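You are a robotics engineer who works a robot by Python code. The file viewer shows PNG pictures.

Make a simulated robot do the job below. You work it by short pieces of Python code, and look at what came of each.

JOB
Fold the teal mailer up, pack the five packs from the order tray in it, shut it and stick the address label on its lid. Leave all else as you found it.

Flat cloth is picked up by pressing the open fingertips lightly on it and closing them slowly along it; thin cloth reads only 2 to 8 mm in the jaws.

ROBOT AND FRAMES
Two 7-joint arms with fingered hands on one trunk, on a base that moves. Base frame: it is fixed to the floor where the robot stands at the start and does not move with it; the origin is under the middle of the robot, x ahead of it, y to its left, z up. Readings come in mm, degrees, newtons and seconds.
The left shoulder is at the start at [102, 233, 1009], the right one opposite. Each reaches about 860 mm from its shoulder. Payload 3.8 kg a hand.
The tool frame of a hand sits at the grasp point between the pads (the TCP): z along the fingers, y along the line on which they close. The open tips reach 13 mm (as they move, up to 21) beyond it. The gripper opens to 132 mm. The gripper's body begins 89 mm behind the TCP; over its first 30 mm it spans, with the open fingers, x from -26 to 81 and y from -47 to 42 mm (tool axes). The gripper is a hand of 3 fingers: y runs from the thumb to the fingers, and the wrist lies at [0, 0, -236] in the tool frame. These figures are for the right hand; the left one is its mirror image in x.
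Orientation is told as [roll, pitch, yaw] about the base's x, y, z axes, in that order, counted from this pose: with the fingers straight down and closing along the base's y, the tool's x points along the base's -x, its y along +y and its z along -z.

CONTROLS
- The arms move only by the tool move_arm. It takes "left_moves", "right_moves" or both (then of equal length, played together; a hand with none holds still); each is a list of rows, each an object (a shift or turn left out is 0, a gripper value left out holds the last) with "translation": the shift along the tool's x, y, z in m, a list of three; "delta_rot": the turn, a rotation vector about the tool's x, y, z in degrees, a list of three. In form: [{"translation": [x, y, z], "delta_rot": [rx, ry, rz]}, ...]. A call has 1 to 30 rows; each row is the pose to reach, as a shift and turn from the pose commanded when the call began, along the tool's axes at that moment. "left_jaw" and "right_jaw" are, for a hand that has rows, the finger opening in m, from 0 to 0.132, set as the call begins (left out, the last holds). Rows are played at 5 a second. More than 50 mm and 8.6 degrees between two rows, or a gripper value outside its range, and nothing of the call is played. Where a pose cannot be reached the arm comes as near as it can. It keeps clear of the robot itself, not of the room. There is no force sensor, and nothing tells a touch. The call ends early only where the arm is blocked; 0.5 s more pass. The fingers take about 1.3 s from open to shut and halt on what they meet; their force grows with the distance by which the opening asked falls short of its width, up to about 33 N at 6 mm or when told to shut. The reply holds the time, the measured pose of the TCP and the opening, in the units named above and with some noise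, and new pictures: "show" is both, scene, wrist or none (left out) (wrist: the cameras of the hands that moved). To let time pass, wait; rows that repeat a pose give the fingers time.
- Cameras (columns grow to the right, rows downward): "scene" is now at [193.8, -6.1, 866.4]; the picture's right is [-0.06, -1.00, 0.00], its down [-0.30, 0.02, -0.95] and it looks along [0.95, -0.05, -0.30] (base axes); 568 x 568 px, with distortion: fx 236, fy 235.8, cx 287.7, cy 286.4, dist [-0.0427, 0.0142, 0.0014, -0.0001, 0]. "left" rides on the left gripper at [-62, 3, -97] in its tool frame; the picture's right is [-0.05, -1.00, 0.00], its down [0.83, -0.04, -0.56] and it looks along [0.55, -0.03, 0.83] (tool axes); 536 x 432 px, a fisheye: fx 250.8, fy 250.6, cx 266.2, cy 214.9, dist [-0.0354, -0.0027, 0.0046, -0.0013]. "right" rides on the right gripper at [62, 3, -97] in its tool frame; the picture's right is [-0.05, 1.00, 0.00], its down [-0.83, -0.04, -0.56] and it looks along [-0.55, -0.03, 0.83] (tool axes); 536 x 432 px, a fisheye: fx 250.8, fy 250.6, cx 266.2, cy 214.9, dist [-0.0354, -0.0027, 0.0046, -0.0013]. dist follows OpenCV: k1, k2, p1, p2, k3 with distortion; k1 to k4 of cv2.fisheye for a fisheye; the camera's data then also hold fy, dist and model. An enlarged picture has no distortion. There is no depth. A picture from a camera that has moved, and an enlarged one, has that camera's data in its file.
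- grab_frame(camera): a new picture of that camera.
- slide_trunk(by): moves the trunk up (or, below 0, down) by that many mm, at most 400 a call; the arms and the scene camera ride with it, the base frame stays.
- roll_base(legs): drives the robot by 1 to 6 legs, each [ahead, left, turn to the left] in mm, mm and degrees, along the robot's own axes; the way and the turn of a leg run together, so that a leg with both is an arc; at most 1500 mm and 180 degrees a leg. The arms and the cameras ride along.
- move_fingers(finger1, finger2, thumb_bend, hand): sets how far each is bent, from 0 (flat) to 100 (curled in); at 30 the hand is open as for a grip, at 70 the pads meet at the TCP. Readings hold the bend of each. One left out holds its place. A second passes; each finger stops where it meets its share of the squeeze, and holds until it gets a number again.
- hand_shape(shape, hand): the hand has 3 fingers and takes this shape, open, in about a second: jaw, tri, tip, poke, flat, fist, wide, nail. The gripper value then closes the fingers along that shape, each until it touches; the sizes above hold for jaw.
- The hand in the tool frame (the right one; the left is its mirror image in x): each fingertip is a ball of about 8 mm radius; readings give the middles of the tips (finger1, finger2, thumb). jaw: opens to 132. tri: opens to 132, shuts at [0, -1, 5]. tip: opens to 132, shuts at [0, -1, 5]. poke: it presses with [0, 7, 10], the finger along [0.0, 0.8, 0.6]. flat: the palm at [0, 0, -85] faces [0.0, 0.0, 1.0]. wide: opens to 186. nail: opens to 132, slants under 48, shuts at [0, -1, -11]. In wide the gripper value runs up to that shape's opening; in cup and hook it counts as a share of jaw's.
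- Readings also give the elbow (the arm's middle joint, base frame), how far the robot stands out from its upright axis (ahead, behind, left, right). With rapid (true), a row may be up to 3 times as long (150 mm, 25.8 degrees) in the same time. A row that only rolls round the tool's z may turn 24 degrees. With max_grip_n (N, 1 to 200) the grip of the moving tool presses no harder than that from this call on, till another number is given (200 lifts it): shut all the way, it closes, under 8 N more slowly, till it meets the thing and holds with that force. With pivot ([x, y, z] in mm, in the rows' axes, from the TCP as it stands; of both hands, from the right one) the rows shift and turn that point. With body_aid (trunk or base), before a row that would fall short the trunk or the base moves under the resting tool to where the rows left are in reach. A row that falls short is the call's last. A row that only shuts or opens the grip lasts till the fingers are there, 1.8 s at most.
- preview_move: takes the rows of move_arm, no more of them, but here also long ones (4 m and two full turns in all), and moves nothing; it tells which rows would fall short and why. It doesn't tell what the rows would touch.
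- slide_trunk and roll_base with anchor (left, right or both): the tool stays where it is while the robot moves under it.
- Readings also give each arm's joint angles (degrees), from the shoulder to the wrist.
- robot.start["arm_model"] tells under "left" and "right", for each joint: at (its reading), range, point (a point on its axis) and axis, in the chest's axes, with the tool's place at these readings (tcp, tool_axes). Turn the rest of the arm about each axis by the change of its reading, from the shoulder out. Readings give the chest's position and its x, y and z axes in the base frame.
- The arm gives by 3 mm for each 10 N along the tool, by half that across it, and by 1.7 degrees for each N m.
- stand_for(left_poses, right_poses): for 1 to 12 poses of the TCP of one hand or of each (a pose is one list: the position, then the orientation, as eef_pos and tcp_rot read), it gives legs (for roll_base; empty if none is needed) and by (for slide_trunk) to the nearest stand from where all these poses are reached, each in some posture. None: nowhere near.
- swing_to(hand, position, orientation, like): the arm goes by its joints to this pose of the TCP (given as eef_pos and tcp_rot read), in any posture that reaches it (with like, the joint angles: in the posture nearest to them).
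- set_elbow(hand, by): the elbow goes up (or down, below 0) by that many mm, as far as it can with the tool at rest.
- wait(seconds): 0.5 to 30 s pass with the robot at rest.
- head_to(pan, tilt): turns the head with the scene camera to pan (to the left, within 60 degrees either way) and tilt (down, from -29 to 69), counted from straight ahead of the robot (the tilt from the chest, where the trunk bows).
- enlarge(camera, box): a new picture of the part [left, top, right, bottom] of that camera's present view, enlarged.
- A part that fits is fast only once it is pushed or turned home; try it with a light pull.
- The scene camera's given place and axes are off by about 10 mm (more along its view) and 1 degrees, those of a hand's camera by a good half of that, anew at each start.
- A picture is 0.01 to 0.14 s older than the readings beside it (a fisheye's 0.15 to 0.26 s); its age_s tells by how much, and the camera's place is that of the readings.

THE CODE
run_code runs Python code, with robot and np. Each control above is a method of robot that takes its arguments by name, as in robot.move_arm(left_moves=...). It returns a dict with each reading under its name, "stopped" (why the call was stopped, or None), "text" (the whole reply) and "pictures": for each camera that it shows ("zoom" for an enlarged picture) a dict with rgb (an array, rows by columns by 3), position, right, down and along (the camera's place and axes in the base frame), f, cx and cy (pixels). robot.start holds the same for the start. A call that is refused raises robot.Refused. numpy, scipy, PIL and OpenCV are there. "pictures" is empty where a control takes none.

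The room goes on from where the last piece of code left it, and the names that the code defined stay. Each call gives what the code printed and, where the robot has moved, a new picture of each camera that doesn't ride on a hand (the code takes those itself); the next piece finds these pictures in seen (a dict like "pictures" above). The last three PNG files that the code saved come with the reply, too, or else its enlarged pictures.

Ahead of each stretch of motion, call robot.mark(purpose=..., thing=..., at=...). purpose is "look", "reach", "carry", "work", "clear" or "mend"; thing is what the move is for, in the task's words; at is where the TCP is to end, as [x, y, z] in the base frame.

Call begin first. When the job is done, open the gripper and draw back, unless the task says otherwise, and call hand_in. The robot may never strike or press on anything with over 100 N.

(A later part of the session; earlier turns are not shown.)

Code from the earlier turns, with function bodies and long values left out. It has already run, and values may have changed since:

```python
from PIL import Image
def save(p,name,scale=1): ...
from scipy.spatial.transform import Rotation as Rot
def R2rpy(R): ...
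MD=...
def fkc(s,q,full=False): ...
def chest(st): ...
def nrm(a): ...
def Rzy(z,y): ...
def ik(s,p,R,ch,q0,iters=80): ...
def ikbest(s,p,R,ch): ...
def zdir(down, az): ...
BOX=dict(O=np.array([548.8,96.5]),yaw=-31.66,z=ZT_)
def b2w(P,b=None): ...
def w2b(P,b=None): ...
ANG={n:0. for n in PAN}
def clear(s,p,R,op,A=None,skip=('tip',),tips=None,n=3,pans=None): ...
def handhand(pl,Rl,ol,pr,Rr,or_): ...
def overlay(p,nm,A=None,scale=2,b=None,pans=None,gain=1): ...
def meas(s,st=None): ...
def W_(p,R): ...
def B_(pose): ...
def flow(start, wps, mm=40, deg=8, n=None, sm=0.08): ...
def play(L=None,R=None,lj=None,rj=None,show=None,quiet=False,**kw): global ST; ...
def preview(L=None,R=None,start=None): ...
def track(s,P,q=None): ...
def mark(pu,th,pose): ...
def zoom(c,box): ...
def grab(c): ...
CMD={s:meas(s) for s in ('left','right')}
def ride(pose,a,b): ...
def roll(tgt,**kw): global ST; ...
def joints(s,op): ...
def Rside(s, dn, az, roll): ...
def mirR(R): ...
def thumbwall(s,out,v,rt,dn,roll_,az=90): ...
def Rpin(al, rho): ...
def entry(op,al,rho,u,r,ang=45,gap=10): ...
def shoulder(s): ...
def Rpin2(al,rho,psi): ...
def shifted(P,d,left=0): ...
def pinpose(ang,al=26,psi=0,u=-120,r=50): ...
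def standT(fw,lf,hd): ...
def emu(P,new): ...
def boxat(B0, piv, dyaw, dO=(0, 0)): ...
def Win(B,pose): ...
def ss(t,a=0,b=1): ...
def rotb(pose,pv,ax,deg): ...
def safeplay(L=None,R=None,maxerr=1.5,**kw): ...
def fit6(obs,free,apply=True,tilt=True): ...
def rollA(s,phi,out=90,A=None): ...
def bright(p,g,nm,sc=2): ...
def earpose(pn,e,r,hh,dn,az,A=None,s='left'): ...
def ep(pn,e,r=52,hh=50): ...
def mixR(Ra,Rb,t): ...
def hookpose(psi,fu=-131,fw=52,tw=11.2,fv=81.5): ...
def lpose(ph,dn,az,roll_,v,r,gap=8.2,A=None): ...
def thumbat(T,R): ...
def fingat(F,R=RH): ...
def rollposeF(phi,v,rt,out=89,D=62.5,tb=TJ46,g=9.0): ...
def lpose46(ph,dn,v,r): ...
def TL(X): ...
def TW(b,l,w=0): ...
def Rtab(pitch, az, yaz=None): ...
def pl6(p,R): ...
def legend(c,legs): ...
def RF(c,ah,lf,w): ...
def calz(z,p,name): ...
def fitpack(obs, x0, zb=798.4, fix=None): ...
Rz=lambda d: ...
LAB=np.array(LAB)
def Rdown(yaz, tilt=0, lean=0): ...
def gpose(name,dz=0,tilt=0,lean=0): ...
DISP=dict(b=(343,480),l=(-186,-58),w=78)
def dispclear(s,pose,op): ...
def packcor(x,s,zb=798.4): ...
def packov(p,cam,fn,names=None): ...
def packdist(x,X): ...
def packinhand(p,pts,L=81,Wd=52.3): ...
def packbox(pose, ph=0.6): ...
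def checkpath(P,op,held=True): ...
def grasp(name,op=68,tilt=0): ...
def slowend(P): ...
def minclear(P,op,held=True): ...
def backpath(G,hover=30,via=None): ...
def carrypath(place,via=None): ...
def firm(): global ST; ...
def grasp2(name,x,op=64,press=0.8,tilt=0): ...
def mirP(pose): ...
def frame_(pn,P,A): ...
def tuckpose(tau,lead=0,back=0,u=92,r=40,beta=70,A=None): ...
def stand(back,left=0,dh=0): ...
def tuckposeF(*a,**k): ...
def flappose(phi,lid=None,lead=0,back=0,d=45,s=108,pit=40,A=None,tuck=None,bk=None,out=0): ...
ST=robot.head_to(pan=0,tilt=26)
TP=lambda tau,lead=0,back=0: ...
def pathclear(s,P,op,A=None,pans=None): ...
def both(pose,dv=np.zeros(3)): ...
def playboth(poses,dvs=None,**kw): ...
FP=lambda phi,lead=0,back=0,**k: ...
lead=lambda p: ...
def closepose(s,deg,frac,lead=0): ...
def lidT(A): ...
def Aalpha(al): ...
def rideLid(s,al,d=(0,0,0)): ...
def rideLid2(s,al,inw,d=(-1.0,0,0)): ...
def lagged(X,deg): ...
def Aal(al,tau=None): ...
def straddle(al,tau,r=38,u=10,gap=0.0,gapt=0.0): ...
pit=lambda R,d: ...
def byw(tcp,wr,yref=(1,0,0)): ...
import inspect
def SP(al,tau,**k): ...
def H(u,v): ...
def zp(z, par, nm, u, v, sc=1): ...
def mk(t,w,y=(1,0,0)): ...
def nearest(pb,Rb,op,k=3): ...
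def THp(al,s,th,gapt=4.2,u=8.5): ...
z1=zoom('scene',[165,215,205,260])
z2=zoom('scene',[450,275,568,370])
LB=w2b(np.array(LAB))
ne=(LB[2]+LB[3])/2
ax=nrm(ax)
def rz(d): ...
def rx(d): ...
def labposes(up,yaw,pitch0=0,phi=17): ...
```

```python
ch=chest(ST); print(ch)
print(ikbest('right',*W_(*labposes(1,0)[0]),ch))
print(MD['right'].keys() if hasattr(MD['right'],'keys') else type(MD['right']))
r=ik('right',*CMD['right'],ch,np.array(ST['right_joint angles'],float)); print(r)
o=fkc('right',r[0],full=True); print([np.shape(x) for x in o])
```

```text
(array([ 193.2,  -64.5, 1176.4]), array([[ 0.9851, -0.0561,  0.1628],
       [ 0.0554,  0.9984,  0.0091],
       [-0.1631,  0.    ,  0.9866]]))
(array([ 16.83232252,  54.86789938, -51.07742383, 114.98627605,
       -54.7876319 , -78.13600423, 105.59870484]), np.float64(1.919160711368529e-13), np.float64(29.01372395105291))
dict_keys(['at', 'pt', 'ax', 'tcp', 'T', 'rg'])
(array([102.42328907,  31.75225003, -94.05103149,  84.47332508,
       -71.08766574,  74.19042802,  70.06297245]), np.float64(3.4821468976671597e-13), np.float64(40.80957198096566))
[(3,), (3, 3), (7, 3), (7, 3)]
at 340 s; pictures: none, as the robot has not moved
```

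```python
RG=np.array(MD['right']['rg'],float); print(RG.tolist())
rng=np.random.default_rng(0)
def sols(s,pose,ch,n=25):
    out=[]
    rg=np.array(MD[s]['rg'],float)
    for k in range(n):
        q0=rg[:,0]+(rg[:,1]-rg[:,0])*(0.1+0.8*rng.random(7))
        q,e,m=ik(s,*pose,ch,q0)
        if e<0.5:
            if not any(np.abs(q-o[0]).max()<25 for o in out):
                pts=fkc(s,q,full=True)[2]; el=w2b(ch[0]+ch[1]@pts[3])
                out.append((q,m,el))
    return sorted(out,key=lambda o:-o[1])
def chshift(du,dv):
    return (ch[0]+b2w(np.array([du,dv,0.]))-b2w(np.zeros(3)),ch[1])
for up in (1,-1):
  for yaw in (0,20):
    for du,dv in [(0,0),(-130,-60),(0,-140)]:
        c=chshift(du,dv); pk,plc=labposes(up,yaw)
        print('up',up,'yaw',yaw,'stand',du,dv)
        for nm,ps_ in (('pick',pk),('place',plc)):
            S=sols('right',W_(*ps_),c,14)
            print('   ',nm,[(q.round().astype(int).tolist(),int(m),el.round().astype(int).tolist()) for q,m,el in S[:2]])
```

```text
[[-66.0, 170.0], [-23.0, 147.0], [-147.0, 147.0], [2.0, 144.0], [-164.0, 164.0], [-115.0, 115.0], [-172.0, 172.0]]
up 1 yaw 0 stand 0 0
    pick [([3, 40, -30, 114, -62, -61, 94], 29, [452, -378, 119]), ([8, 47, -38, 115, 121, 68, -81], 29, [475, -353, 141])]
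    place [([19, 4, -52, 117, 128, 77, -127], 26, [243, -315, 60]), ([15, 0, -50, 117, -53, -73, 50], 23, [229, -337, 57])]
up 1 yaw 0 stand -130 -60
    pick [([7, 53, -24, 99, -57, -47, 111], 45, [373, -408, 171]), ([24, 69, -54, 100, -49, -65, 126], 44, [407, -346, 248])]
    place [([12, 12, -29, 124, -33, -61, 40], 19, [172, -402, 59]), ([35, 39, -56, 126, -28, -81, 76], 18, [285, -274, 147])]
up 1 yaw 0 stand 0 -140
    pick [([30, 43, -43, 90, -50, -61, 103], 53, [442, -377, 153]), ([25, 36, -31, 90, 125, 53, -84], 39, [417, -401, 123])]
    place [([38, 7, -43, 97, -36, -70, 60], 29, [244, -345, 102]), ([34, 2, -37, 97, 140, 65, -126], 23, [222, -369, 91])]
up 1 yaw 20 stand 0 0
    pick [([-9, 15, 6, 113, 17, -6, 0], 31, [345, -458, 74]), ([-8, 11, 9, 113, 46, -8, -32], 31, [325, -457, 68])]
    place [([10, 10, -41, 126, -27, -53, 37], 17, [288, -357, 55]), ([48, 36, -75, 127, -28, -78, 87], 16, [381, -162, 169])]
up 1 yaw 20 stand -130 -60
    pick [([0, 40, 4, 92, 36, 6, 3], 52, [333, -452, 128]), ([0, 48, -6, 92, 75, 14, -27], 52, [365, -446, 158])]
    place [([8, 21, -19, 126, 3, -44, 23], 18, [230, -415, 71]), ([28, 52, -48, 127, -19, -50, 77], 17, [349, -312, 180])]
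up 1 yaw 20 stand 0 -140
    pick [([20, 47, -29, 90, 116, 30, -67], 48, [468, -424, 153]), ([40, 62, -65, 91, 123, 51, -48], 40, [502, -359, 240])]
    place [([40, 24, -46, 104, -16, -51, 63], 39, [337, -327, 128]), ([61, 37, -73, 105, -16, -59, 95], 39, [368, -249, 227])]
up -1 yaw 0 stand 0 0
    pick [([-5, 15, -9, 114, -67, -35, -102], 30, [339, -436, 68]), ([-5, 14, -8, 114, 113, 34, 77], 30, [333, -437, 66])]
    place [([24, 8, -56, 118, -49, -83, -122], 26, [261, -283, 68]), ([13, -1, -49, 117, 126, 71, 49], 22, [224, -346, 56])]
up -1 yaw 0 stand -130 -60
    pick [([3, 27, 3, 98, -57, -23, -95], 45, [275, -443, 89]), ([25, 69, -56, 100, -49, -66, -53], 44, [408, -344, 250])]
    place [([34, 38, -55, 126, -28, -81, -105], 18, [283, -280, 143]), ([15, 17, -33, 125, 147, 65, 47], 16, [200, -382, 67])]
up -1 yaw 0 stand 0 -140
    pick [([18, 14, -4, 89, -65, -31, -102], 36, [319, -440, 70]), ([53, 55, -81, 91, -34, -78, -57], 36, [460, -302, 245])]
    place [([48, 16, -54, 97, -29, -78, -108], 37, [276, -298, 138]), ([73, 26, -84, 98, -8, -88, -78], 27, [289, -211, 257])]
up -1 yaw 20 stand 0 0
    pick [([-9, 25, -2, 113, -56, -10, -101], 31, [393, -455, 92]), ([-9, 20, 2, 113, -33, -6, -127], 31, [370, -457, 82])]
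    place [([53, 37, -80, 127, -27, -81, -88], 16, [379, -143, 188]), ([27, 26, -56, 127, 150, 66, 64], 14, [359, -258, 95])]
up -1 yaw 20 stand -130 -60
    pick [([1, 33, 11, 92, -42, 6, -104], 52, [305, -452, 107]), ([40, 80, -83, 93, -67, -59, -22], 50, [421, -320, 318])]
    place [([25, 49, -44, 127, -17, -48, -108], 17, [342, -326, 164]), ([59, 63, -86, 128, -27, -62, -70], 16, [355, -221, 293])]
up -1 yaw 20 stand 0 -140
    pick [([28, 56, -46, 90, -61, -41, -57], 53, [493, -394, 196]), ([43, 63, -71, 91, -55, -54, -46], 53, [502, -349, 251])]
    place [([47, 31, -56, 105, -17, -55, -104], 39, [357, -295, 163]), ([69, 39, -83, 105, -16, -62, -76], 38, [364, -228, 263])]
at 340 s; pictures: none, as the robot has not moved
```

```python
def P6(pose): return [*map(float,pose[0]),*map(float,R2rpy(pose[1]))]
print(P6(meas('right')),ST['right_eef_pos'],ST['right_tcp_rot'])
pk,plc=labposes(1,0)
pre=(pk[0]-pk[1][:,2]*60,pk[1]); out=(plc[0]+np.array([0,-45,8.]),plc[1])
zL=nrm(np.array([0.6,0.42,-0.68]))
pinL=(np.array([0,125,85.])-zL*14,Rzy(zL,(-1,0.6,0)))
print(shoulder('left'),w2b(shoulder('left')),w2b(shoulder('right')))
for Rp,Lp in [([pk,pre],None),([plc,out],None),([pk,pre,plc,out],[pinL])]:
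    k=dict(right_poses=[P6(W_(*p)) for p in Rp]); 
    if Lp: k['left_poses']=[P6(W_(*p)) for p in Lp]
    print(robot.stand_for(**k)['text'])
```

```text
[640.9, -46.6, 896.9, 9.600000000000001, -0.09999999999998106, 91.6] [640.9, -46.6, 896.9] [9.6, -0.1, 91.6]
[-227.16639213 -396.95236711  394.4968    ] [ 333.76018595 -842.57604117 -401.9032    ] [ 334.0495592  -362.58818375 -401.9032    ]
legs: []
by: 0.0
legs: [[0.0, -75.0, 0.0]]
by: 0.0
legs: [[-75.0, 0.0, 0.0]]
by: 0.0
at 340 s; pictures: scene
```

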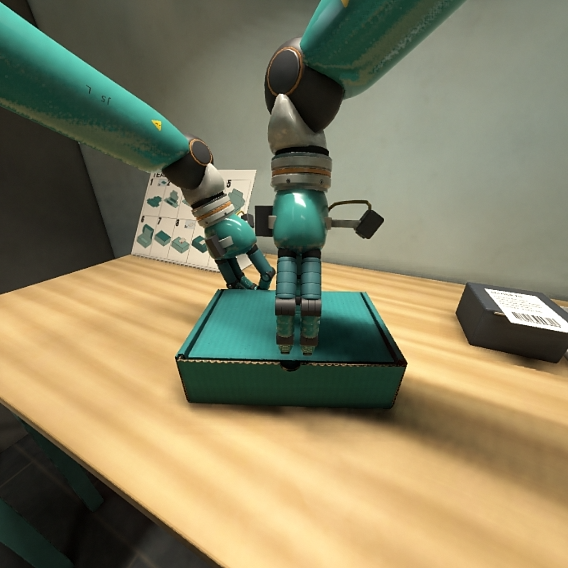

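```python
ANG.update(lid=90,tuck=84)
pr0,Rr0=B_(CMD['right']); pl0,Rl0=B_(CMD['left'])
wr=[(pr0+[0,2,22],Rr0),(np.array([40,55,165.]),Rr0@np.eye(3)),(np.array([110,85,200.]),Rzy((0.0,0.25,-1),(0.3,-1,0)))]
zL=nrm(np.array([0.6,0.42,-0.68])); RLp=Rzy(zL,(-0.42,0.6,0))
wl=[(pl0+[-8,14,25],Rl0),(np.array([-105,208,135.]),mixR(Rl0,RLp,0.5)),(np.array([-150,215,175.]),RLp)]
PR=flow(CMD['right'],[W_(*p) for p in wr],n=8); PL=flow(CMD['left'],[W_(*p) for p in wl],n=8)
for a,b in zip(PL,PR):
    pb,Rb=B_(a); print((pb).round(0),nearest(pb+[0,4,3],Rb,0,1),B_(b)[0].round(0),handhand(pb,Rb,0,*B_(b),58))
preview(L=PL,R=PR)
```

```text
[-67. 190.  83.] [(13.1, 'f2tip', [-76.0, 187.0, 75.0])] [ 12.  33. 125.] (88.5, 'thm', 'thm')
[-79. 196. 100.] [(23.4, 'f2tip', [-88.0, 195.0, 92.0])] [ 26.  45. 146.] (101.9, 'thm', 'thm')
[-90. 201. 115.] [(36.4, 'f2tip', [-99.0, 201.0, 106.0])] [ 43.  56. 166.] (120.9, 'thm', 'thm')
[-101.  206.  130.] [(50.6, 'f2tip', [-110.0, 208.0, 120.0])] [ 57.  62. 174.] (141.0, 'thm', 'thm')
[-113.  209.  142.] [(62.8, 'f2tip', [-122.0, 213.0, 132.0])] [ 70.  68. 180.] (162.6, 'thm', 'thm')
[-125.  211.  153.] [(73.8, 'f2tip', [-134.0, 216.0, 143.0])] [ 84.  74. 187.] (186.0, 'thm', 'thm')
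[-138.  213.  164.] [(86.6, 'f2tip', [-146.0, 220.0, 154.0])] [ 97.  79. 193.] (210.6, 'thm', 'thm')
[-150.  215.  175.] [(99.7, 'thtip', [-142.0, 215.0, 174.0])] [110.  85. 200.] (236.0, 'thm', 'thm')
every row is in reach
left fingertips at the last pose, as now bent (base frame): [[827.0, 108.0, 980.0], [817.0, 120.0, 962.0], [818.0, 114.0, 973.0]]
right fingertips at the last pose, as now bent (base frame): [[669.0, -171.0, 983.0], [662.0, -148.0, 982.0], [733.0, -136.0, 1001.0]]
at 340 s; pictures: scene
```

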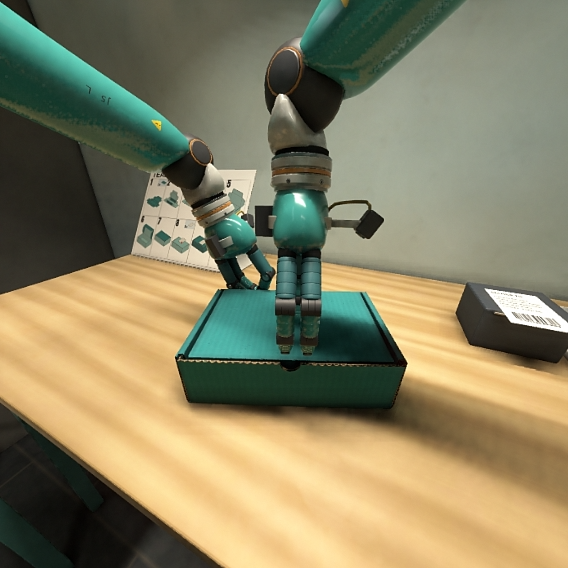

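```python
mark('clear','teal mailer',PR[-1])
P0L=flow(CMD['left'],[PL[0]],n=2); P0R=flow(CMD['right'],[PR[0]],n=2)
play(L=P0L,R=P0R,rj=36)
ps=grab('scene'); pr=grab('right')
z1=zoom('scene',[165,275,295,415]); z2=zoom('scene',[290,275,420,415])
Image.fromarray(np.clip(np.hstack([z1['rgb'],z2['rgb']])*1.8,0,255).astype(np.uint8)).save('a.png')
overlay(pr,'right',ANG).save('r.png')
```

```text
left tcp [-66.8 193.7  86.2] off [0.3 3.7 2.7] rot off [ 0.1 -0.3  0.1] grip 0.0 q [98, 38, -103, 61, -50, 51, -87] tips [[-63.9, 205.8, 84.8], [-71.4, 184.5, 78.9], [-63.5, 193.3, 84.7]]
  right tcp [ 12.8  40.2 125.6] off [1.3 6.9 0.2] rot off [ 0.   0.2 -0. ] grip 36.5 q [119, 29, -116, 83, -48, 62, 58] tips [[24.7, 14.7, 124.6], [1.0, 12.5, 125.7], [13.2, 66.7, 116.9]]
at 341 s; pictures: scene, a.png, r.png
```

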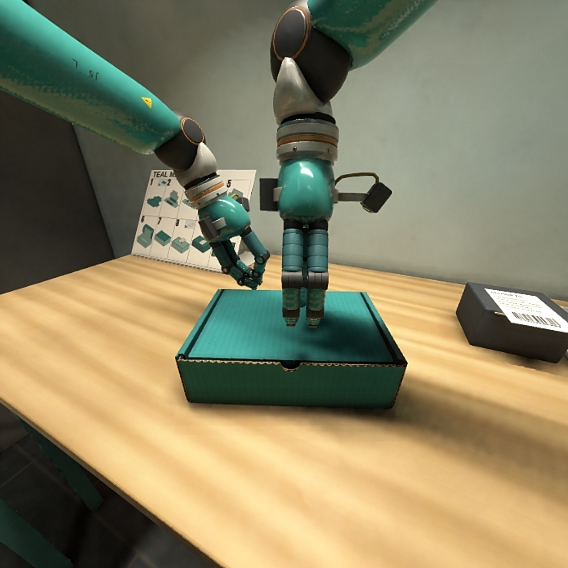

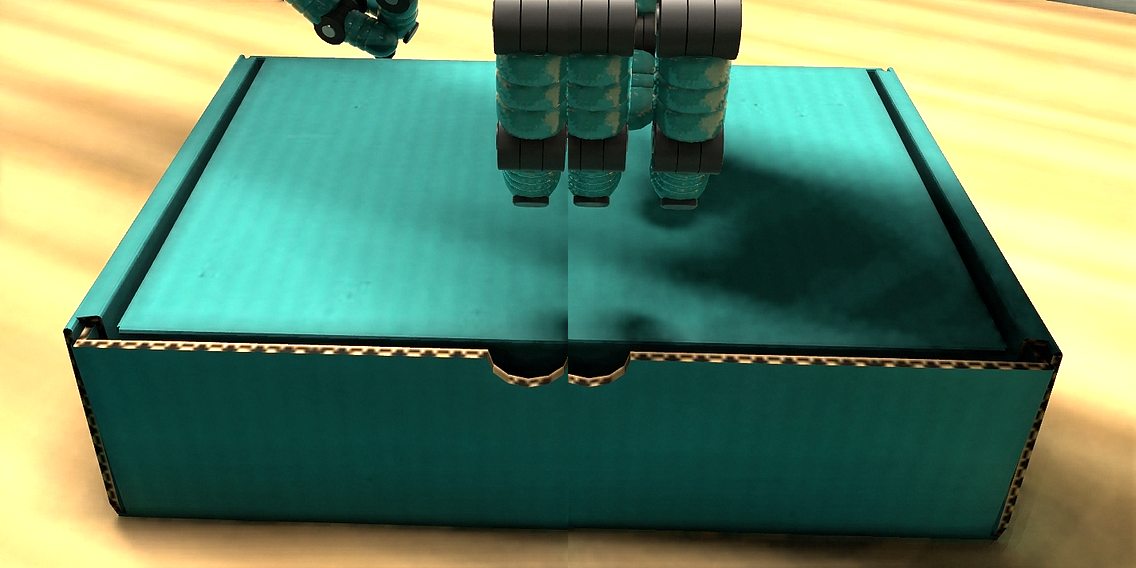

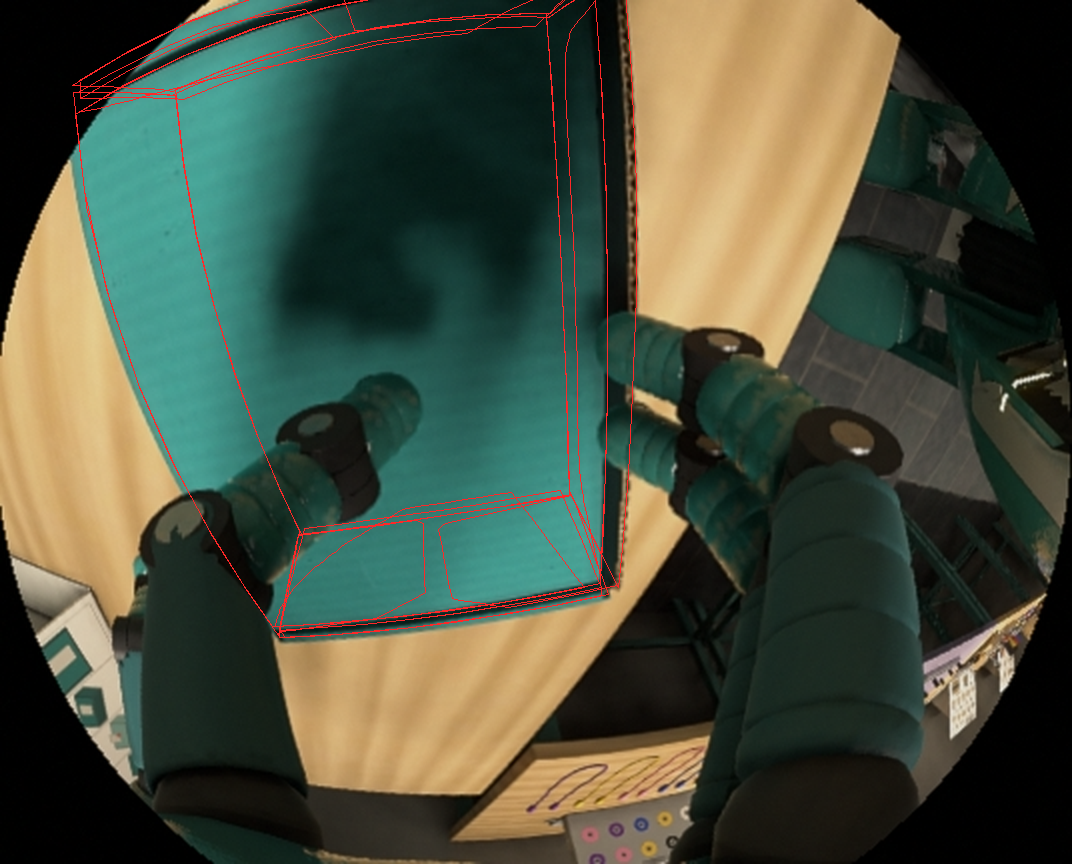

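```python
play(L=PL[1:],R=PR[1:])
cur=np.array(ST['robot x, y, heading'],float); print(cur)
hd=np.radians(cur[2]); tgt=[cur[0]-115*np.cos(hd),cur[1]-115*np.sin(hd),cur[2]]
pk,plc=labposes(1,0); pre=(pk[0]-pk[1][:,2]*60,pk[1])
mark('reach','address label',W_(*pre))
roll(tgt)
ps=grab('scene'); pr=grab('right'); pl=grab('left')
overlay(ps,'scene',ANG).save('s.png'); overlay(pl,'left',ANG).save('l.png'); overlay(pr,'right',ANG).save('r.png')
print(ST['chest position'],ST['chest axes'])
```

```text
left tcp [-149.2  219.8  176.9] off [0.8 4.8 1.9] rot off [ 0.  -0.1 -0.2] grip 0.0 q [89, 63, -87, 82, -55, 32, -128] tips [[-142.1, 227.5, 183.8], [-153.5, 218.1, 165.4], [-146.0, 219.1, 175.4]]
  right tcp [110.4  90.1 199.8] off [ 0.4  5.1 -0.2] rot off [ 0.2 -0.1 -0.3] grip 35.5 q [132, 48, -123, 106, -73, 50, 56] tips [[129.6, 70.6, 190.1], [107.0, 62.6, 187.9], [102.7, 116.8, 202.4]]
[200.8 -63.8   3.3]
base [ 91.  -74.6   3.1] stopped None
  left tcp [-145.1  104.3  176.2] off [-5.  -1.2  1.2] rot off [-0.2 -0.1 -0. ] grip 0.0 q [89, 63, -87, 82, -55, 32, -128] tips [[-138.1, 112.0, 183.1], [-149.5, 102.5, 164.7], [-142.0, 103.5, 174.7]]
  right tcp [113.7 -24.6 197.4] off [-5.7  0.8 -2.6] rot off [ 0.   0.1 -0.1] grip 35.5 q [132, 48, -124, 106, -72, 49, 55] tips [[132.9, -44.2, 187.6], [110.3, -52.1, 185.6], [106.1, 2.1, 200.0]]
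[77.0, -72.9, 1178.0] [[0.9863, 0.0555, -0.1554], [-0.0562, 0.9984, 0.0], [0.1552, 0.0088, 0.9878]]
at 345 s; pictures: scene, s.png, l.png, r.png
```

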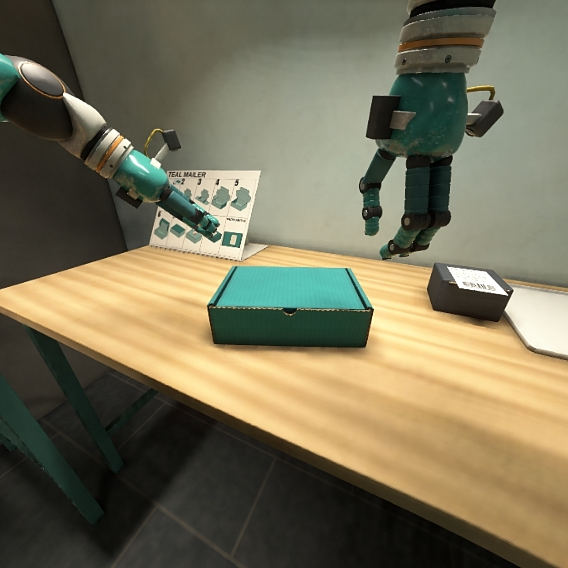

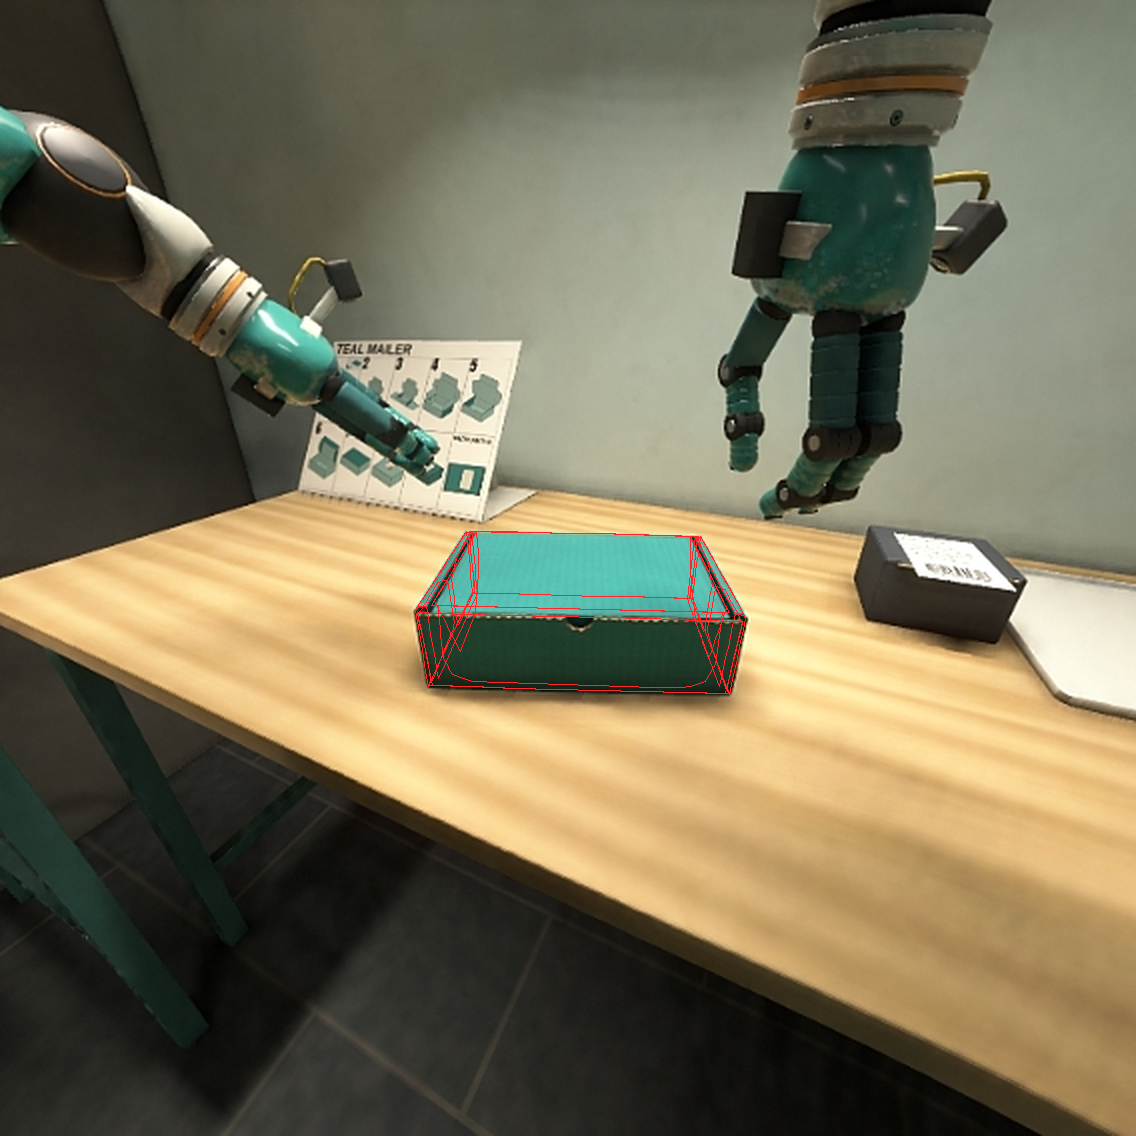

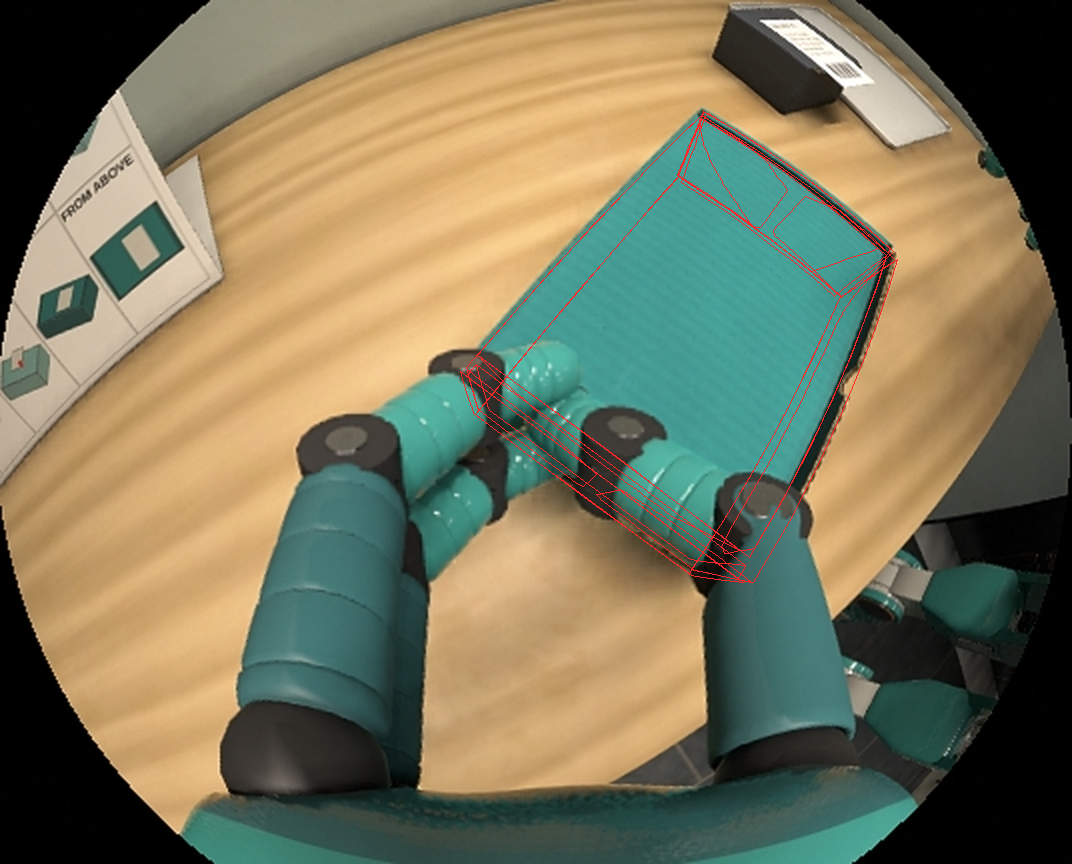

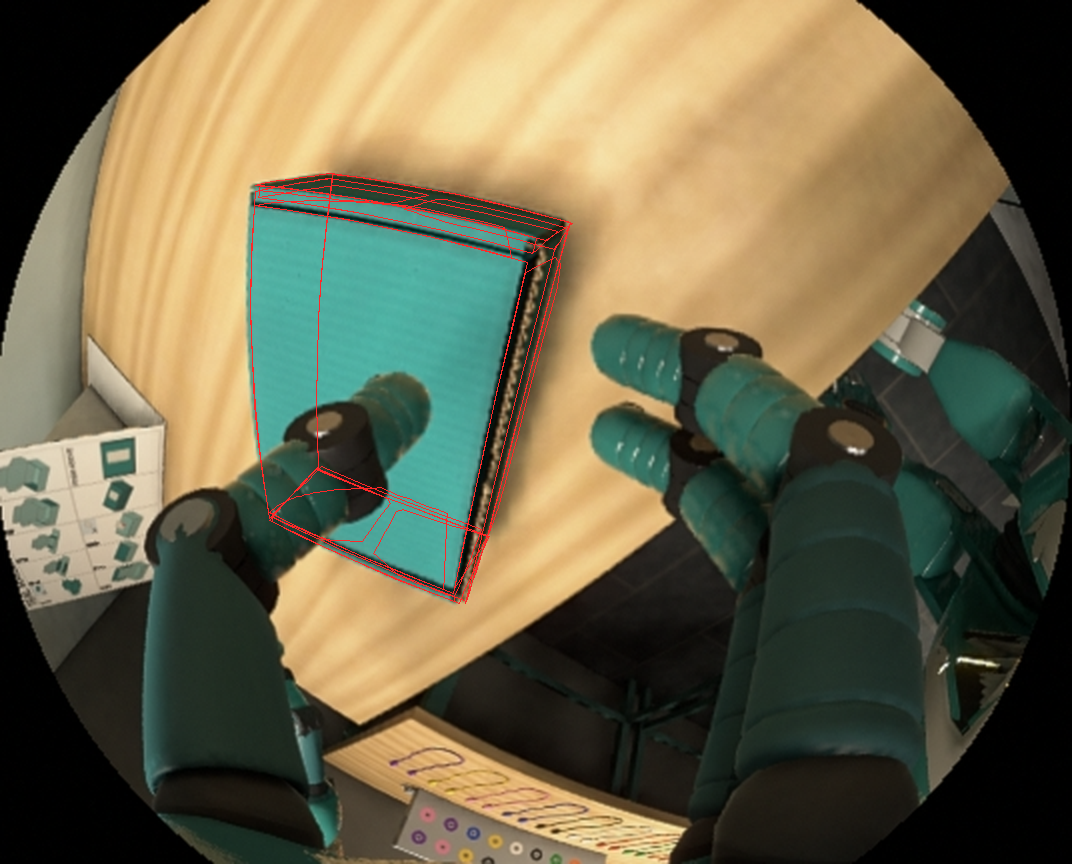

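```python
ch=chest(ST); q0=np.array(ST['right_joint angles'],float)
def fkB(s,q):
    p,R,pts,_=fkc(s,q,full=True); pw=ch[0]+ch[1]@p; Rw=ch[1]@R
    return (pw,Rw),[ch[0]+ch[1]@x for x in pts]
print(fkB('right',q0)[0][0],meas('right')[0])
for up in (1,-1):
    pk,plc=labposes(up,0); pre=(pk[0]-pk[1][:,2]*55+[0,0,6],pk[1])
    S=sols('right',W_(*pre),ch,60)
    print('up',up)
    for q,m,el in sorted(S,key=lambda o:np.abs(o[0]-q0).max())[:6]:
        print('  ',q.round().astype(int).tolist(),int(m),el.round(),'dq',np.abs(q-q0).max().round(),np.linalg.norm(q-q0).round())
    P=flow(CMD['right'],[W_(*pre)],mm=30,deg=7); preview(R=P)
```

```text
[ 583.13427855 -155.56070176  994.22858427] [ 584.2 -153.8  993.8]
up 1
   [19, 43, -41, 106, -54, -68, 97] 38 [ 456. -407.  137.] dq 117.0 188.0
   [5, -1, 2, 105, -65, -23, 62] 22 [ 256. -494.   55.] dq 127.0 199.0
   [9, -19, 20, 105, -26, -8, 8] 4 [ 164. -482.   70.] dq 144.0 219.0
   [12, 33, -28, 105, 121, 57, -91] 38 [ 418. -444.  101.] dq 193.0 288.0
right hand would fall short: row 22, 23 (row 22: joint 3, 5 at its end (1 is at the shoulder); short by 4.0 mm and 2.0 degrees; another posture of the arm reaches the last pose; with body_aid the robot looks for a place from which the rows are in reach)
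right fingertips at the last pose, as now bent (base frame): [[648.0, -356.0, 902.0], [640.0, -379.0, 902.0], [643.0, -367.0, 849.0]]
up -1
   [30, 52, -58, 106, -47, -79, -74] 35 [ 480. -360.  183.] dq 129.0 220.0
   [7, 16, -12, 105, -65, -40, -103] 39 [ 343. -481.   66.] dq 158.0 250.0
   [10, 27, -22, 105, 118, 50, 84] 39 [ 393. -460.   85.] dq 191.0 251.0
right hand would fall short: row 8, 9, 10, 11, 12 (row 8: joint 3, 5 at its end (1 is at the shoulder); short by 9.0 mm and 3.0 degrees; another posture of the arm reaches the last pose; with body_aid the robot looks for a place from which the rows are in reach)
right fingertips at the last pose, as now bent (base frame): [[640.0, -379.0, 850.0], [648.0, -356.0, 850.0], [643.0, -367.0, 903.0]]
at 345 s; pictures: scene
```

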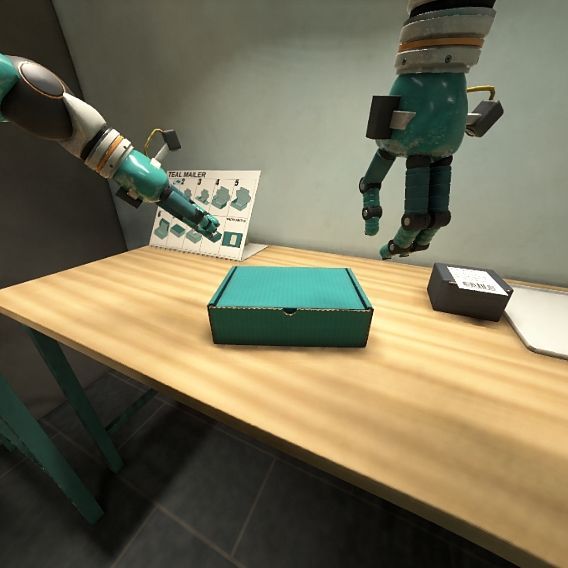

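```python
pk,plc=labposes(1,0); pre=(pk[0]-pk[1][:,2]*55+[0,0,6],pk[1])
q1,e,m=ik('right',*W_(*pre),ch,np.array([35,55,-62,106,-47,-80,110.])); print(q1.round(),e,m)
for t in np.linspace(0,1,13):
    q=q0+(q1-q0)*t; (p,R),pts=fkB('right',q); pb,Rb=B_((p,R))
    print(round(t,2),pb.round(0),'z',Rb[:,2].round(2),'y',Rb[:,1].round(2),'elb',w2b(pts[3]).round(),'lat',TL(pts[3]).round(),'wr',w2b(pts[5]).round(),clear('right',pb,Rb,36,ANG,skip=(),n=1),dispclear('right',(p,R),36))
```

```text
[ 19.  43. -41. 106. -54. -68.  97.] 1.7683865978475295e-13 38.485751262455935
0.0 [115. -26. 198.] z [ 0.    0.24 -0.97] y [ 0.29 -0.93 -0.23] elb [ 325. -224.  587.] lat [  59. -212.] wr [115. -83. 427.] [(108.7, 'front', 'f1tip')] (228.0, 'f1tip')
0.08 [ 49. -48. 161.] z [-0.25  0.15 -0.96] y [ 0.21 -0.96 -0.21] elb [ 332. -201.  545.] lat [  83. -210.] wr [107. -85. 387.] [(77.0, 'lid', 'thtip')] (254.4, 'cam')
0.17 [-12. -70. 144.] z [-0.48  0.08 -0.87] y [ 0.1  -0.98 -0.14] elb [ 342. -185.  501.] lat [ 101. -213.] wr [102. -89. 351.] [(67.1, 'front', 'thtip')] (269.2, 'cam')
0.25 [-63. -84. 145.] z [-0.68  0.04 -0.73] y [-0.03 -1.   -0.04] elb [ 352. -177.  455.] lat [ 113. -219.] wr [ 99. -95. 317.] [(74.2, 'front', 'thtip')] (298.7, 'cam')
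0.33 [-98. -86. 160.] z [-0.84  0.06 -0.54] y [-0.15 -0.98  0.11] elb [ 364. -175.  408.] lat [ 118. -230.] wr [ 100. -101.  287.] [(85.0, 'front', 'thtip')] (300.2, 'wrist')
0.42 [-115.  -73.  181.] z [-0.93  0.15 -0.33] y [-0.25 -0.93  0.28] elb [ 376. -182.  361.] lat [ 117. -243.] wr [ 105. -108.  259.] [(94.8, 'front', 'thtip')] (285.7, 'wrist')
0.5 [-111.  -47.  201.] z [-0.95  0.29 -0.13] y [-0.32 -0.82  0.47] elb [ 389. -196.  316.] lat [ 109. -260.] wr [ 113. -116.  232.] [(99.3, 'lid', 'thm')] (272.0, 'wrist')
0.58 [-82. -12. 212.] z [-0.88  0.47  0.02] y [-0.35 -0.68  0.64] elb [ 402. -216.  274.] lat [  95. -280.] wr [ 126. -124.  207.] [(93.6, 'lid', 'thm')] (258.7, 'wrist')
0.67 [-31.  25. 211.] z [-0.74  0.67  0.13] y [-0.34 -0.52  0.79] elb [ 415. -244.  236.] lat [  74. -302.] wr [ 143. -132.  181.] [(81.3, 'front', 'palm')] (246.6, 'wrist')
0.75 [ 41.  55. 195.] z [-0.52  0.84  0.17] y [-0.28 -0.35  0.89] elb [ 427. -278.  202.] lat [  47. -326.] wr [ 164. -143.  156.] [(58.2, 'front', 'palm')] (209.0, 'palm')
0.83 [130.  70. 165.] z [-0.25  0.96  0.15] y [-0.2  -0.2   0.96] elb [ 438. -317.  174.] lat [  15. -351.] wr [ 190. -156.  130.] [(33.9, 'topR', 'thm')] (145.8, 'thm')
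0.92 [230.  62. 125.] z [0.04 1.   0.08] y [-0.1  -0.08  0.99] elb [ 448. -360.  152.] lat [ -21. -377.] wr [ 219. -174.  105.] [(44.0, 'front', 'cam')] (57.6, 'thtip')
1.0 [333.  26.  81.] z [ 0.34  0.94 -0.  ] y [-0. -0.  1.] elb [ 457. -407.  137.] lat [ -61. -402.] wr [ 252. -196.   81.] [(26.3, 'table', 'thm')] (35.0, 'thtip')
at 345 s; pictures: none, as the robot has not moved
```

```python
import io,contextlib
from scipy.optimize import least_squares
p0,R0=B_(CMD['right'])
def pv(P):
    b=io.StringIO()
    with contextlib.redirect_stdout(b): preview(R=P)
    return b.getvalue().split('\n')[0][:150]
def Rzr(down,az,rollr):
    # z direction by down-angle and azimuth (0=+v, + toward right); roll 0: y is 'up', +: y toward left
    d,a=np.radians(down),np.radians(az); z=np.array([np.sin(a)*np.cos(d),np.cos(a)*np.cos(d),-np.sin(d)])
    upv=np.array([np.sin(a)*np.sin(d),np.cos(a)*np.sin(d),np.cos(d)]); lf=np.cross(upv,z); r=np.radians(rollr)
    return Rzy(z,np.cos(r)*upv+np.sin(r)*lf)
print(Rzr(76,0,197).round(2),R0.round(2))
for name,w in {
 'a':[((150,-25,190),(60,-25,140)),((200,-15,165),(35,-20,80)),((270,0,125),(15,0,30))],
 'b':[((140,-30,190),(55,-45,130)),((180,-15,170),(25,-35,60)),((260,0,130),(8,-5,15))],
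 'c':[((170,-25,190),(70,0,130)),((230,-20,160),(50,10,60)),((290,0,120),(22,15,15))],
 'd':[((170,-25,190),(70,0,250)),((230,-20,160),(45,10,310)),((290,0,120),(20,15,345))],
 'e':[((130,-30,190),(50,-65,115)),((160,-10,180),(18,-45,45)),((250,10,140),(3,-8,10))],
 }.items():
    wp=[W_(np.array(p,float),Rzr(*a)) for p,a in w]+[W_(*pre)]
    P=flow(CMD['right'],wp,mm=40,deg=8); print(name,len(P),pv(P),[np.round(x) for x in track('right',P)])
```

```text
[[ 0.96  0.29  0.  ]
 [ 0.28 -0.93  0.24]
 [ 0.07 -0.23 -0.97]] [[ 0.96  0.29  0.  ]
 [ 0.28 -0.93  0.24]
 [ 0.07 -0.23 -0.97]]
a 27 right hand would fall short: row 18, 19, 20, 21, 22, 23, 24, 25, 26, 27 (row 18: joint 5 at its end (1 is at the shoulder); short by 6.0 mm and 5.0 de [array([  13.,  -23.,   30.,  105., -142.,    9.,  117.]), np.float64(36.0), np.float64(0.0)]
b 27 right hand would fall short: row 24, 25, 26, 27 (row 24: joint 3, 5 at its end (1 is at the shoulder); short by 3.0 mm and 31.0 degrees; another postu [array([  13.,  -23.,   30.,  105., -142.,    9.,  117.]), np.float64(36.0), np.float64(0.0)]
c 29 right hand would fall short: row 20, 21, 22, 23, 24, 25, 26, 27, 28, 29 (row 20: joint 5, 7 at its end (1 is at the shoulder); short by 10.0 mm and 8. [array([  13.,  -23.,   30.,  105., -143.,    9.,  118.]), np.float64(211.0), np.float64(0.0)]
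d 22 right hand would fall short: row 19, 20, 21, 22 (row 19: joint 3, 5 at its end (1 is at the shoulder); short by 18.0 mm and 8.0 degrees; another postu [array([  96.,   32., -147.,  105., -164.,  105.,   -7.]), np.float64(46.0), np.float64(0.0)]
e 27 right hand would fall short: row 24, 25, 26, 27 (row 24: joint 3, 5 at its end (1 is at the shoulder); short by 3.0 mm and 33.0 degrees; another postu [array([ 30.,  52., -58., 106., -47., -79., 106.]), np.float64(0.0), np.float64(20.0)]
at 345 s; pictures: scene
```

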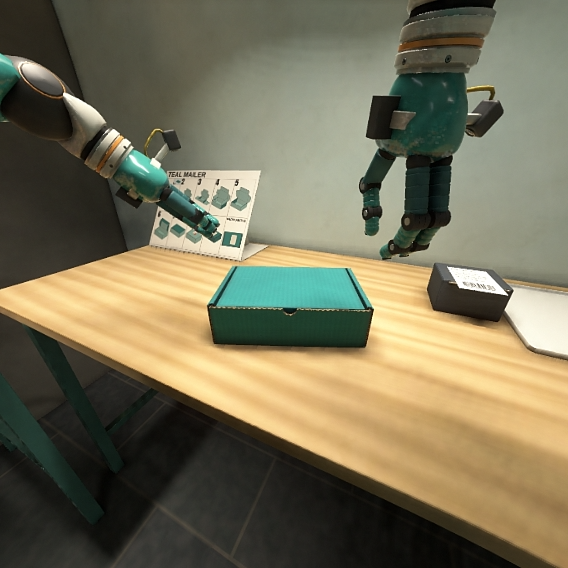

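```python
pkW=W_(*pk)
cands={}
for a1,d1 in [(-80,50),(-60,45),(-95,55)]:
  for a2,d2 in [(-65,22),(-55,15),(-70,30)]:
    cands[(a1,d1,a2,d2)]=[((135,-30,195),(d1,a1,100+ (a1+80)*0.8)),((170,-15,190),(d2,a2,45)),((245,10,150),(4,-20,12))]
for name,w in cands.items():
    wp=[W_(np.array(p,float),Rzr(*a)) for p,a in w]+[W_(*pre)]
    P=flow(CMD['right'],wp,mm=40,deg=8)+[pkW]; print(name,len(P),pv(P)[:110],[np.round(x) for x in track('right',P)])
```

```text
(-80, 50, -65, 22) 29 right hand would fall short: row 24, 25, 26, 27, 28, 29 (row 24: joint 3, 5 at its end (1 is at the shoulder); [array([ 15.,  -5.,  13.,  94., -62., -15.,  56.]), np.float64(0.0), np.float64(14.0)]
(-80, 50, -55, 15) 29 right hand would fall short: row 24, 25, 26, 27, 28, 29 (row 24: joint 3, 5 at its end (1 is at the shoulder); [array([ 15.,  -2.,  11.,  94., -64., -17.,  60.]), np.float64(0.0), np.float64(16.0)]
(-80, 50, -70, 30) 29 right hand would fall short: row 25, 26, 27, 28, 29 (row 25: joint 3, 5 at its end (1 is at the shoulder); sho [array([ 14.,   1.,   7.,  94., -66., -21.,  65.]), np.float64(0.0), np.float64(20.0)]
(-60, 45, -65, 22) 29 right hand would fall short: row 25, 26, 27, 28, 29 (row 25: joint 3, 5 at its end (1 is at the shoulder); sho [array([ 14.,   2.,   6.,  94., -66., -21.,  66.]), np.float64(0.0), np.float64(20.0)]
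(-60, 45, -55, 15) 29 right hand would fall short: row 24, 25, 26, 27, 28, 29 (row 24: joint 3, 5 at its end (1 is at the shoulder); [array([ 14.,  10.,  -2.,  94., -66., -29.,  74.]), np.float64(0.0), np.float64(25.0)]
(-60, 45, -70, 30) 30 right hand would fall short: row 25, 26, 27, 28, 29, 30 (row 25: joint 3, 5 at its end (1 is at the shoulder); [array([ 14.,   7.,   1.,  94., -66., -26.,  71.]), np.float64(0.0), np.float64(25.0)]
(-95, 55, -65, 22) 29 right hand would fall short: row 25, 26, 27, 28, 29 (row 25: joint 3, 5 at its end (1 is at the shoulder); sho [array([ 15.,  -6.,  15.,  94., -61., -13.,  52.]), np.float64(0.0), np.float64(12.0)]
(-95, 55, -55, 15) 29 right hand would fall short: row 24, 25, 26, 27, 28, 29 (row 24: joint 3, 5 at its end (1 is at the shoulder); [array([ 15.,  -5.,  14.,  94., -62., -15.,  55.]), np.float64(0.0), np.float64(13.0)]
(-95, 55, -70, 30) 29 right hand would fall short: row 25, 26, 27, 28, 29 (row 25: joint 3, 5 at its end (1 is at the shoulder); sho [array([ 14.,   0.,   8.,  94., -65., -20.,  64.]), np.float64(0.0), np.float64(19.0)]
at 345 s; pictures: scene
```

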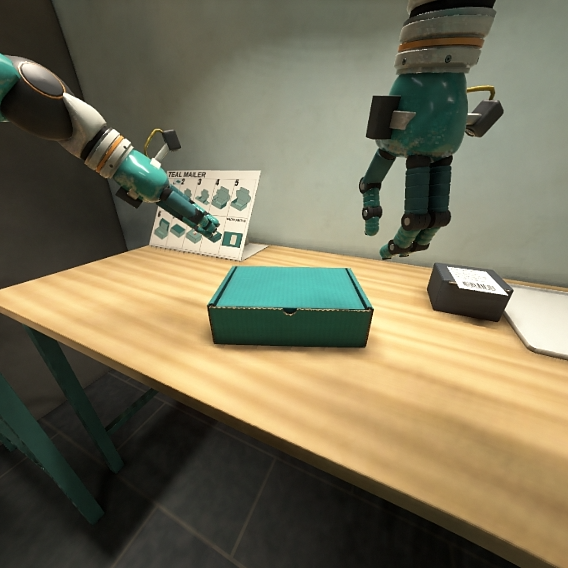

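```python
def ikn(s,pose,qi,w=0.05):
    rg=np.array(MD[s]['rg'],float)
    def f(q):
        (p,R),_=fkB(s,q); return np.r_[p-pose[0],200*Rot.from_matrix(R@pose[1].T).as_rotvec(),w*(q-qi)]
    r=least_squares(f,np.clip(qi,rg[:,0]+.1,rg[:,1]-.1),bounds=(rg[:,0],rg[:,1])); return r.x,np.linalg.norm(r.fun[:6])
def tpath(qs,n=10):
    return np.array([B_(fkB('right',a+(b-a)*t)[0])[0] for a,b in zip(qs[:-1],qs[1:]) for t in np.linspace(0,1,n)])
def plen(T): return np.linalg.norm(np.diff(T,axis=0),axis=1).sum()
fam=[]
for qi in [[5,-1,2,105,-65,-23,62],[12,33,-28,105,-59,-57,89],[30,52,-58,106,-47,-79,106],[55,60,-85,106,-30,-90,125],[80,55,-115,106,-5,-100,150],[12,33,-28,105,121,57,-91],[30,52,-58,106,133,79,-74]]:
    q,e=ikn('right',W_(*pre),np.array(qi,float)); T=tpath([q0,q],20); fam.append(q)
    print(q.round(),round(e,2),'elb',w2b(fkB('right',q)[1][3]).round(),'len',plen(T).round(),'umin',T[:,0].min().round(),'w',T[:,2].min().round(),T[:,2].max().round())
q1=fam[2]
def cost(qm):
    T=tpath([q0,qm,q1],8); a,b=T[0],T[-1]; d=nrm(b-a); dev=(T-a)-np.outer((T-a)@d,d)
    return np.r_[np.linalg.norm(dev,axis=1)*0.3,np.maximum(0,150-T[:9,2])*2,(qm-(q0+q1)/2)*0.6]
r=least_squares(cost,(q0+q1)/2); qm=r.x; print(qm.round(),tpath([q0,qm,q1],6).round())
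```

```text
[  5.  -1.   2. 105. -65. -23.  62.] 0.0 elb [ 256. -494.   55.] len 1320.0 umin -239.0 w 81.0 374.0
[ 12.  33. -28. 105. -59. -57.  89.] 0.0 elb [ 419. -443.  101.] len 924.0 umin -151.0 w 81.0 241.0
[ 30.  52. -58. 106. -48. -79. 106.] 0.0 elb [ 480. -360.  183.] len 714.0 umin -81.0 w 81.0 198.0
[ 53.  58. -89. 106. -35. -93. 122.] 0.01 elb [ 478. -286.  255.] len 607.0 umin -35.0 w 81.0 198.0
[  79.   51. -125.  106.  -16. -104.  145.] 0.01 elb [ 420. -209.  328.] len 539.0 umin -3.0 w 81.0 198.0
[ 12.  33. -28. 105. 121.  57. -91.] 0.0 elb [ 419. -443.  101.] len 1187.0 umin -98.0 w 81.0 391.0
[ 30.  52. -58. 106. 133.  79. -74.] 0.0 elb [ 480. -360.  183.] len 1064.0 umin -41.0 w 81.0 363.0
[  94.   88. -116.  120.  -75.  -11.   81.] [[115. -26. 198.]
 [113. -28. 169.]
 [118. -28. 153.]
 [136. -24. 149.]
 [169. -18. 152.]
 [217. -16. 161.]
 [217. -16. 161.]
 [177.  11. 171.]
 [163.  35. 178.]
 [186.  55. 172.]
 [246.  58. 140.]
 [333.  26.  81.]]
at 345 s; pictures: none, as the robot has not moved
```

```python
pre=(pk[0]-pk[1][:,2]*60+[0,0,14],pk[1])
q1,e=ikn('right',W_(*pre),fam[3]); print(q1.round(),e)
def cost(qm):
    T=tpath([q0,qm,q1],8); a,b=T[0],T[-1]; d=nrm(b-a); dev=(T-a)-np.outer((T-a)@d,d); seg=np.linalg.norm(np.diff(T,axis=0),axis=1)
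    return np.r_[np.linalg.norm(dev,axis=1)*0.2,seg*0.8,np.maximum(0,155-T[:9,2])*2,(qm-(q0+q1)/2)*0.35]
r=least_squares(cost,qm); qm=r.x; print(qm.round(),plen(tpath([q0,qm,q1],12)))
def showsw(qs,n=7):
  for a,b in zip(qs[:-1],qs[1:]):
    for t in np.linspace(0,1,n):
        q=a+(b-a)*t; (p,R),pts=fkB('right',q); pb,Rb=B_((p,R))
        print(round(t,2),pb.round(0),'z',Rb[:,2].round(2),'y',Rb[:,1].round(2),'elb',w2b(pts[3]).round(),TL(pts[3]).round(),'wr',w2b(pts[5]).round(),clear('right',pb,Rb,36,ANG,skip=(),n=1),dispclear('right',(p,R),36))
showsw([q0,qm,q1])
```

```text
[ 53.  59. -89. 109. -35. -94. 122.] 0.002696745993683844
[ 108.   85. -134.  123.  -48.  -21.   88.] 360.22471684891497
0.0 [115. -26. 198.] z [ 0.    0.24 -0.97] y [ 0.29 -0.93 -0.23] elb [ 325. -224.  587.] [  59. -212.] wr [115. -83. 427.] [(108.7, 'front', 'f1tip')] (228.0, 'f1tip')
0.17 [115. -36. 174.] z [-0.2   0.19 -0.96] y [ 0.05 -0.98 -0.21] elb [ 363. -226.  569.] [  72. -248.] wr [163. -81. 400.] [(86.4, 'lid', 'thtip')] (218.5, 'thtip')
0.33 [117. -41. 160.] z [-0.39  0.2  -0.9 ] y [-0.21 -0.97 -0.12] elb [ 400. -234.  551.] [  78. -285.] wr [210. -87. 373.] [(72.2, 'lid', 'thtip')] (205.3, 'thm')
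0.5 [127. -39. 155.] z [-0.53  0.26 -0.8 ] y [-0.46 -0.89  0.02] elb [ 434. -247.  533.] [  79. -322.] wr [ 254. -100.  345.] [(65.2, 'topR', 'thtip')] (184.0, 'thm')
0.67 [149. -31. 154.] z [-0.61  0.38 -0.7 ] y [-0.65 -0.73  0.18] elb [ 466. -266.  515.] [  73. -358.] wr [ 294. -120.  318.] [(68.6, 'topR', 'thtip')] (160.3, 'thm')
0.83 [186. -22. 155.] z [-0.61  0.53 -0.59] y [-0.78 -0.52  0.35] elb [ 494. -289.  500.] [  62. -393.] wr [ 331. -146.  294.] [(83.1, 'front', 'f1tip')] (137.4, 'thd')
1.0 [238. -16. 155.] z [-0.53  0.69 -0.5 ] y [-0.82 -0.27  0.51] elb [ 518. -317.  487.] [  45. -426.] wr [ 363. -178.  272.] [(109.1, 'outR', 'f1tip')] (114.5, 'thtip')
0.0 [238. -16. 155.] z [-0.53  0.69 -0.5 ] y [-0.82 -0.27  0.51] elb [ 518. -317.  487.] [  45. -426.] wr [ 363. -178.  272.] [(109.1, 'outR', 'f1tip')] (114.5, 'thtip')
0.17 [230.  16. 156.] z [-0.49  0.79 -0.37] y [-0.76 -0.18  0.62] elb [ 511. -295.  461.] [  63. -411.] wr [ 346. -170.  244.] [(104.2, 'topR', 'f1tip')] (93.9, 'thtip')
0.33 [229.  39. 154.] z [-0.42  0.87 -0.25] y [-0.66 -0.1   0.74] elb [ 504. -277.  428.] [  77. -398.] wr [ 327. -167.  214.] [(106.2, 'topR', 'f1tip')] (78.5, 'thtip')
0.5 [238.  54. 148.] z [-0.29  0.95 -0.14] y [-0.52 -0.04  0.85] elb [ 498. -267.  390.] [  84. -388.] wr [ 307. -169.  181.] [(104.8, 'outR', 'cam')] (62.8, 'thtip')
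0.67 [258.  58. 136.] z [-0.12  0.99 -0.05] y [-0.35  0.01  0.94] elb [ 493. -264.  348.] [  84. -382.] wr [ 287. -176.  149.] [(87.0, 'table', 'thm')] (43.6, 'thtip')
0.83 [290.  48. 116.] z [ 0.1   1.   -0.01] y [-0.17  0.02  0.99] elb [ 487. -271.  303.] [  76. -379.] wr [ 268. -187.  118.] [(62.8, 'table', 'thm')] (31.4, 'thtip')
1.0 [331.  21.  89.] z [ 0.34  0.94 -0.  ] y [-0. -0.  1.] elb [ 481. -286.  259.] [  59. -380.] wr [ 250. -201.   89.] [(34.3, 'table', 'thm')] (40.0, 'thtip')
at 345 s; pictures: none, as the robot has not moved
```

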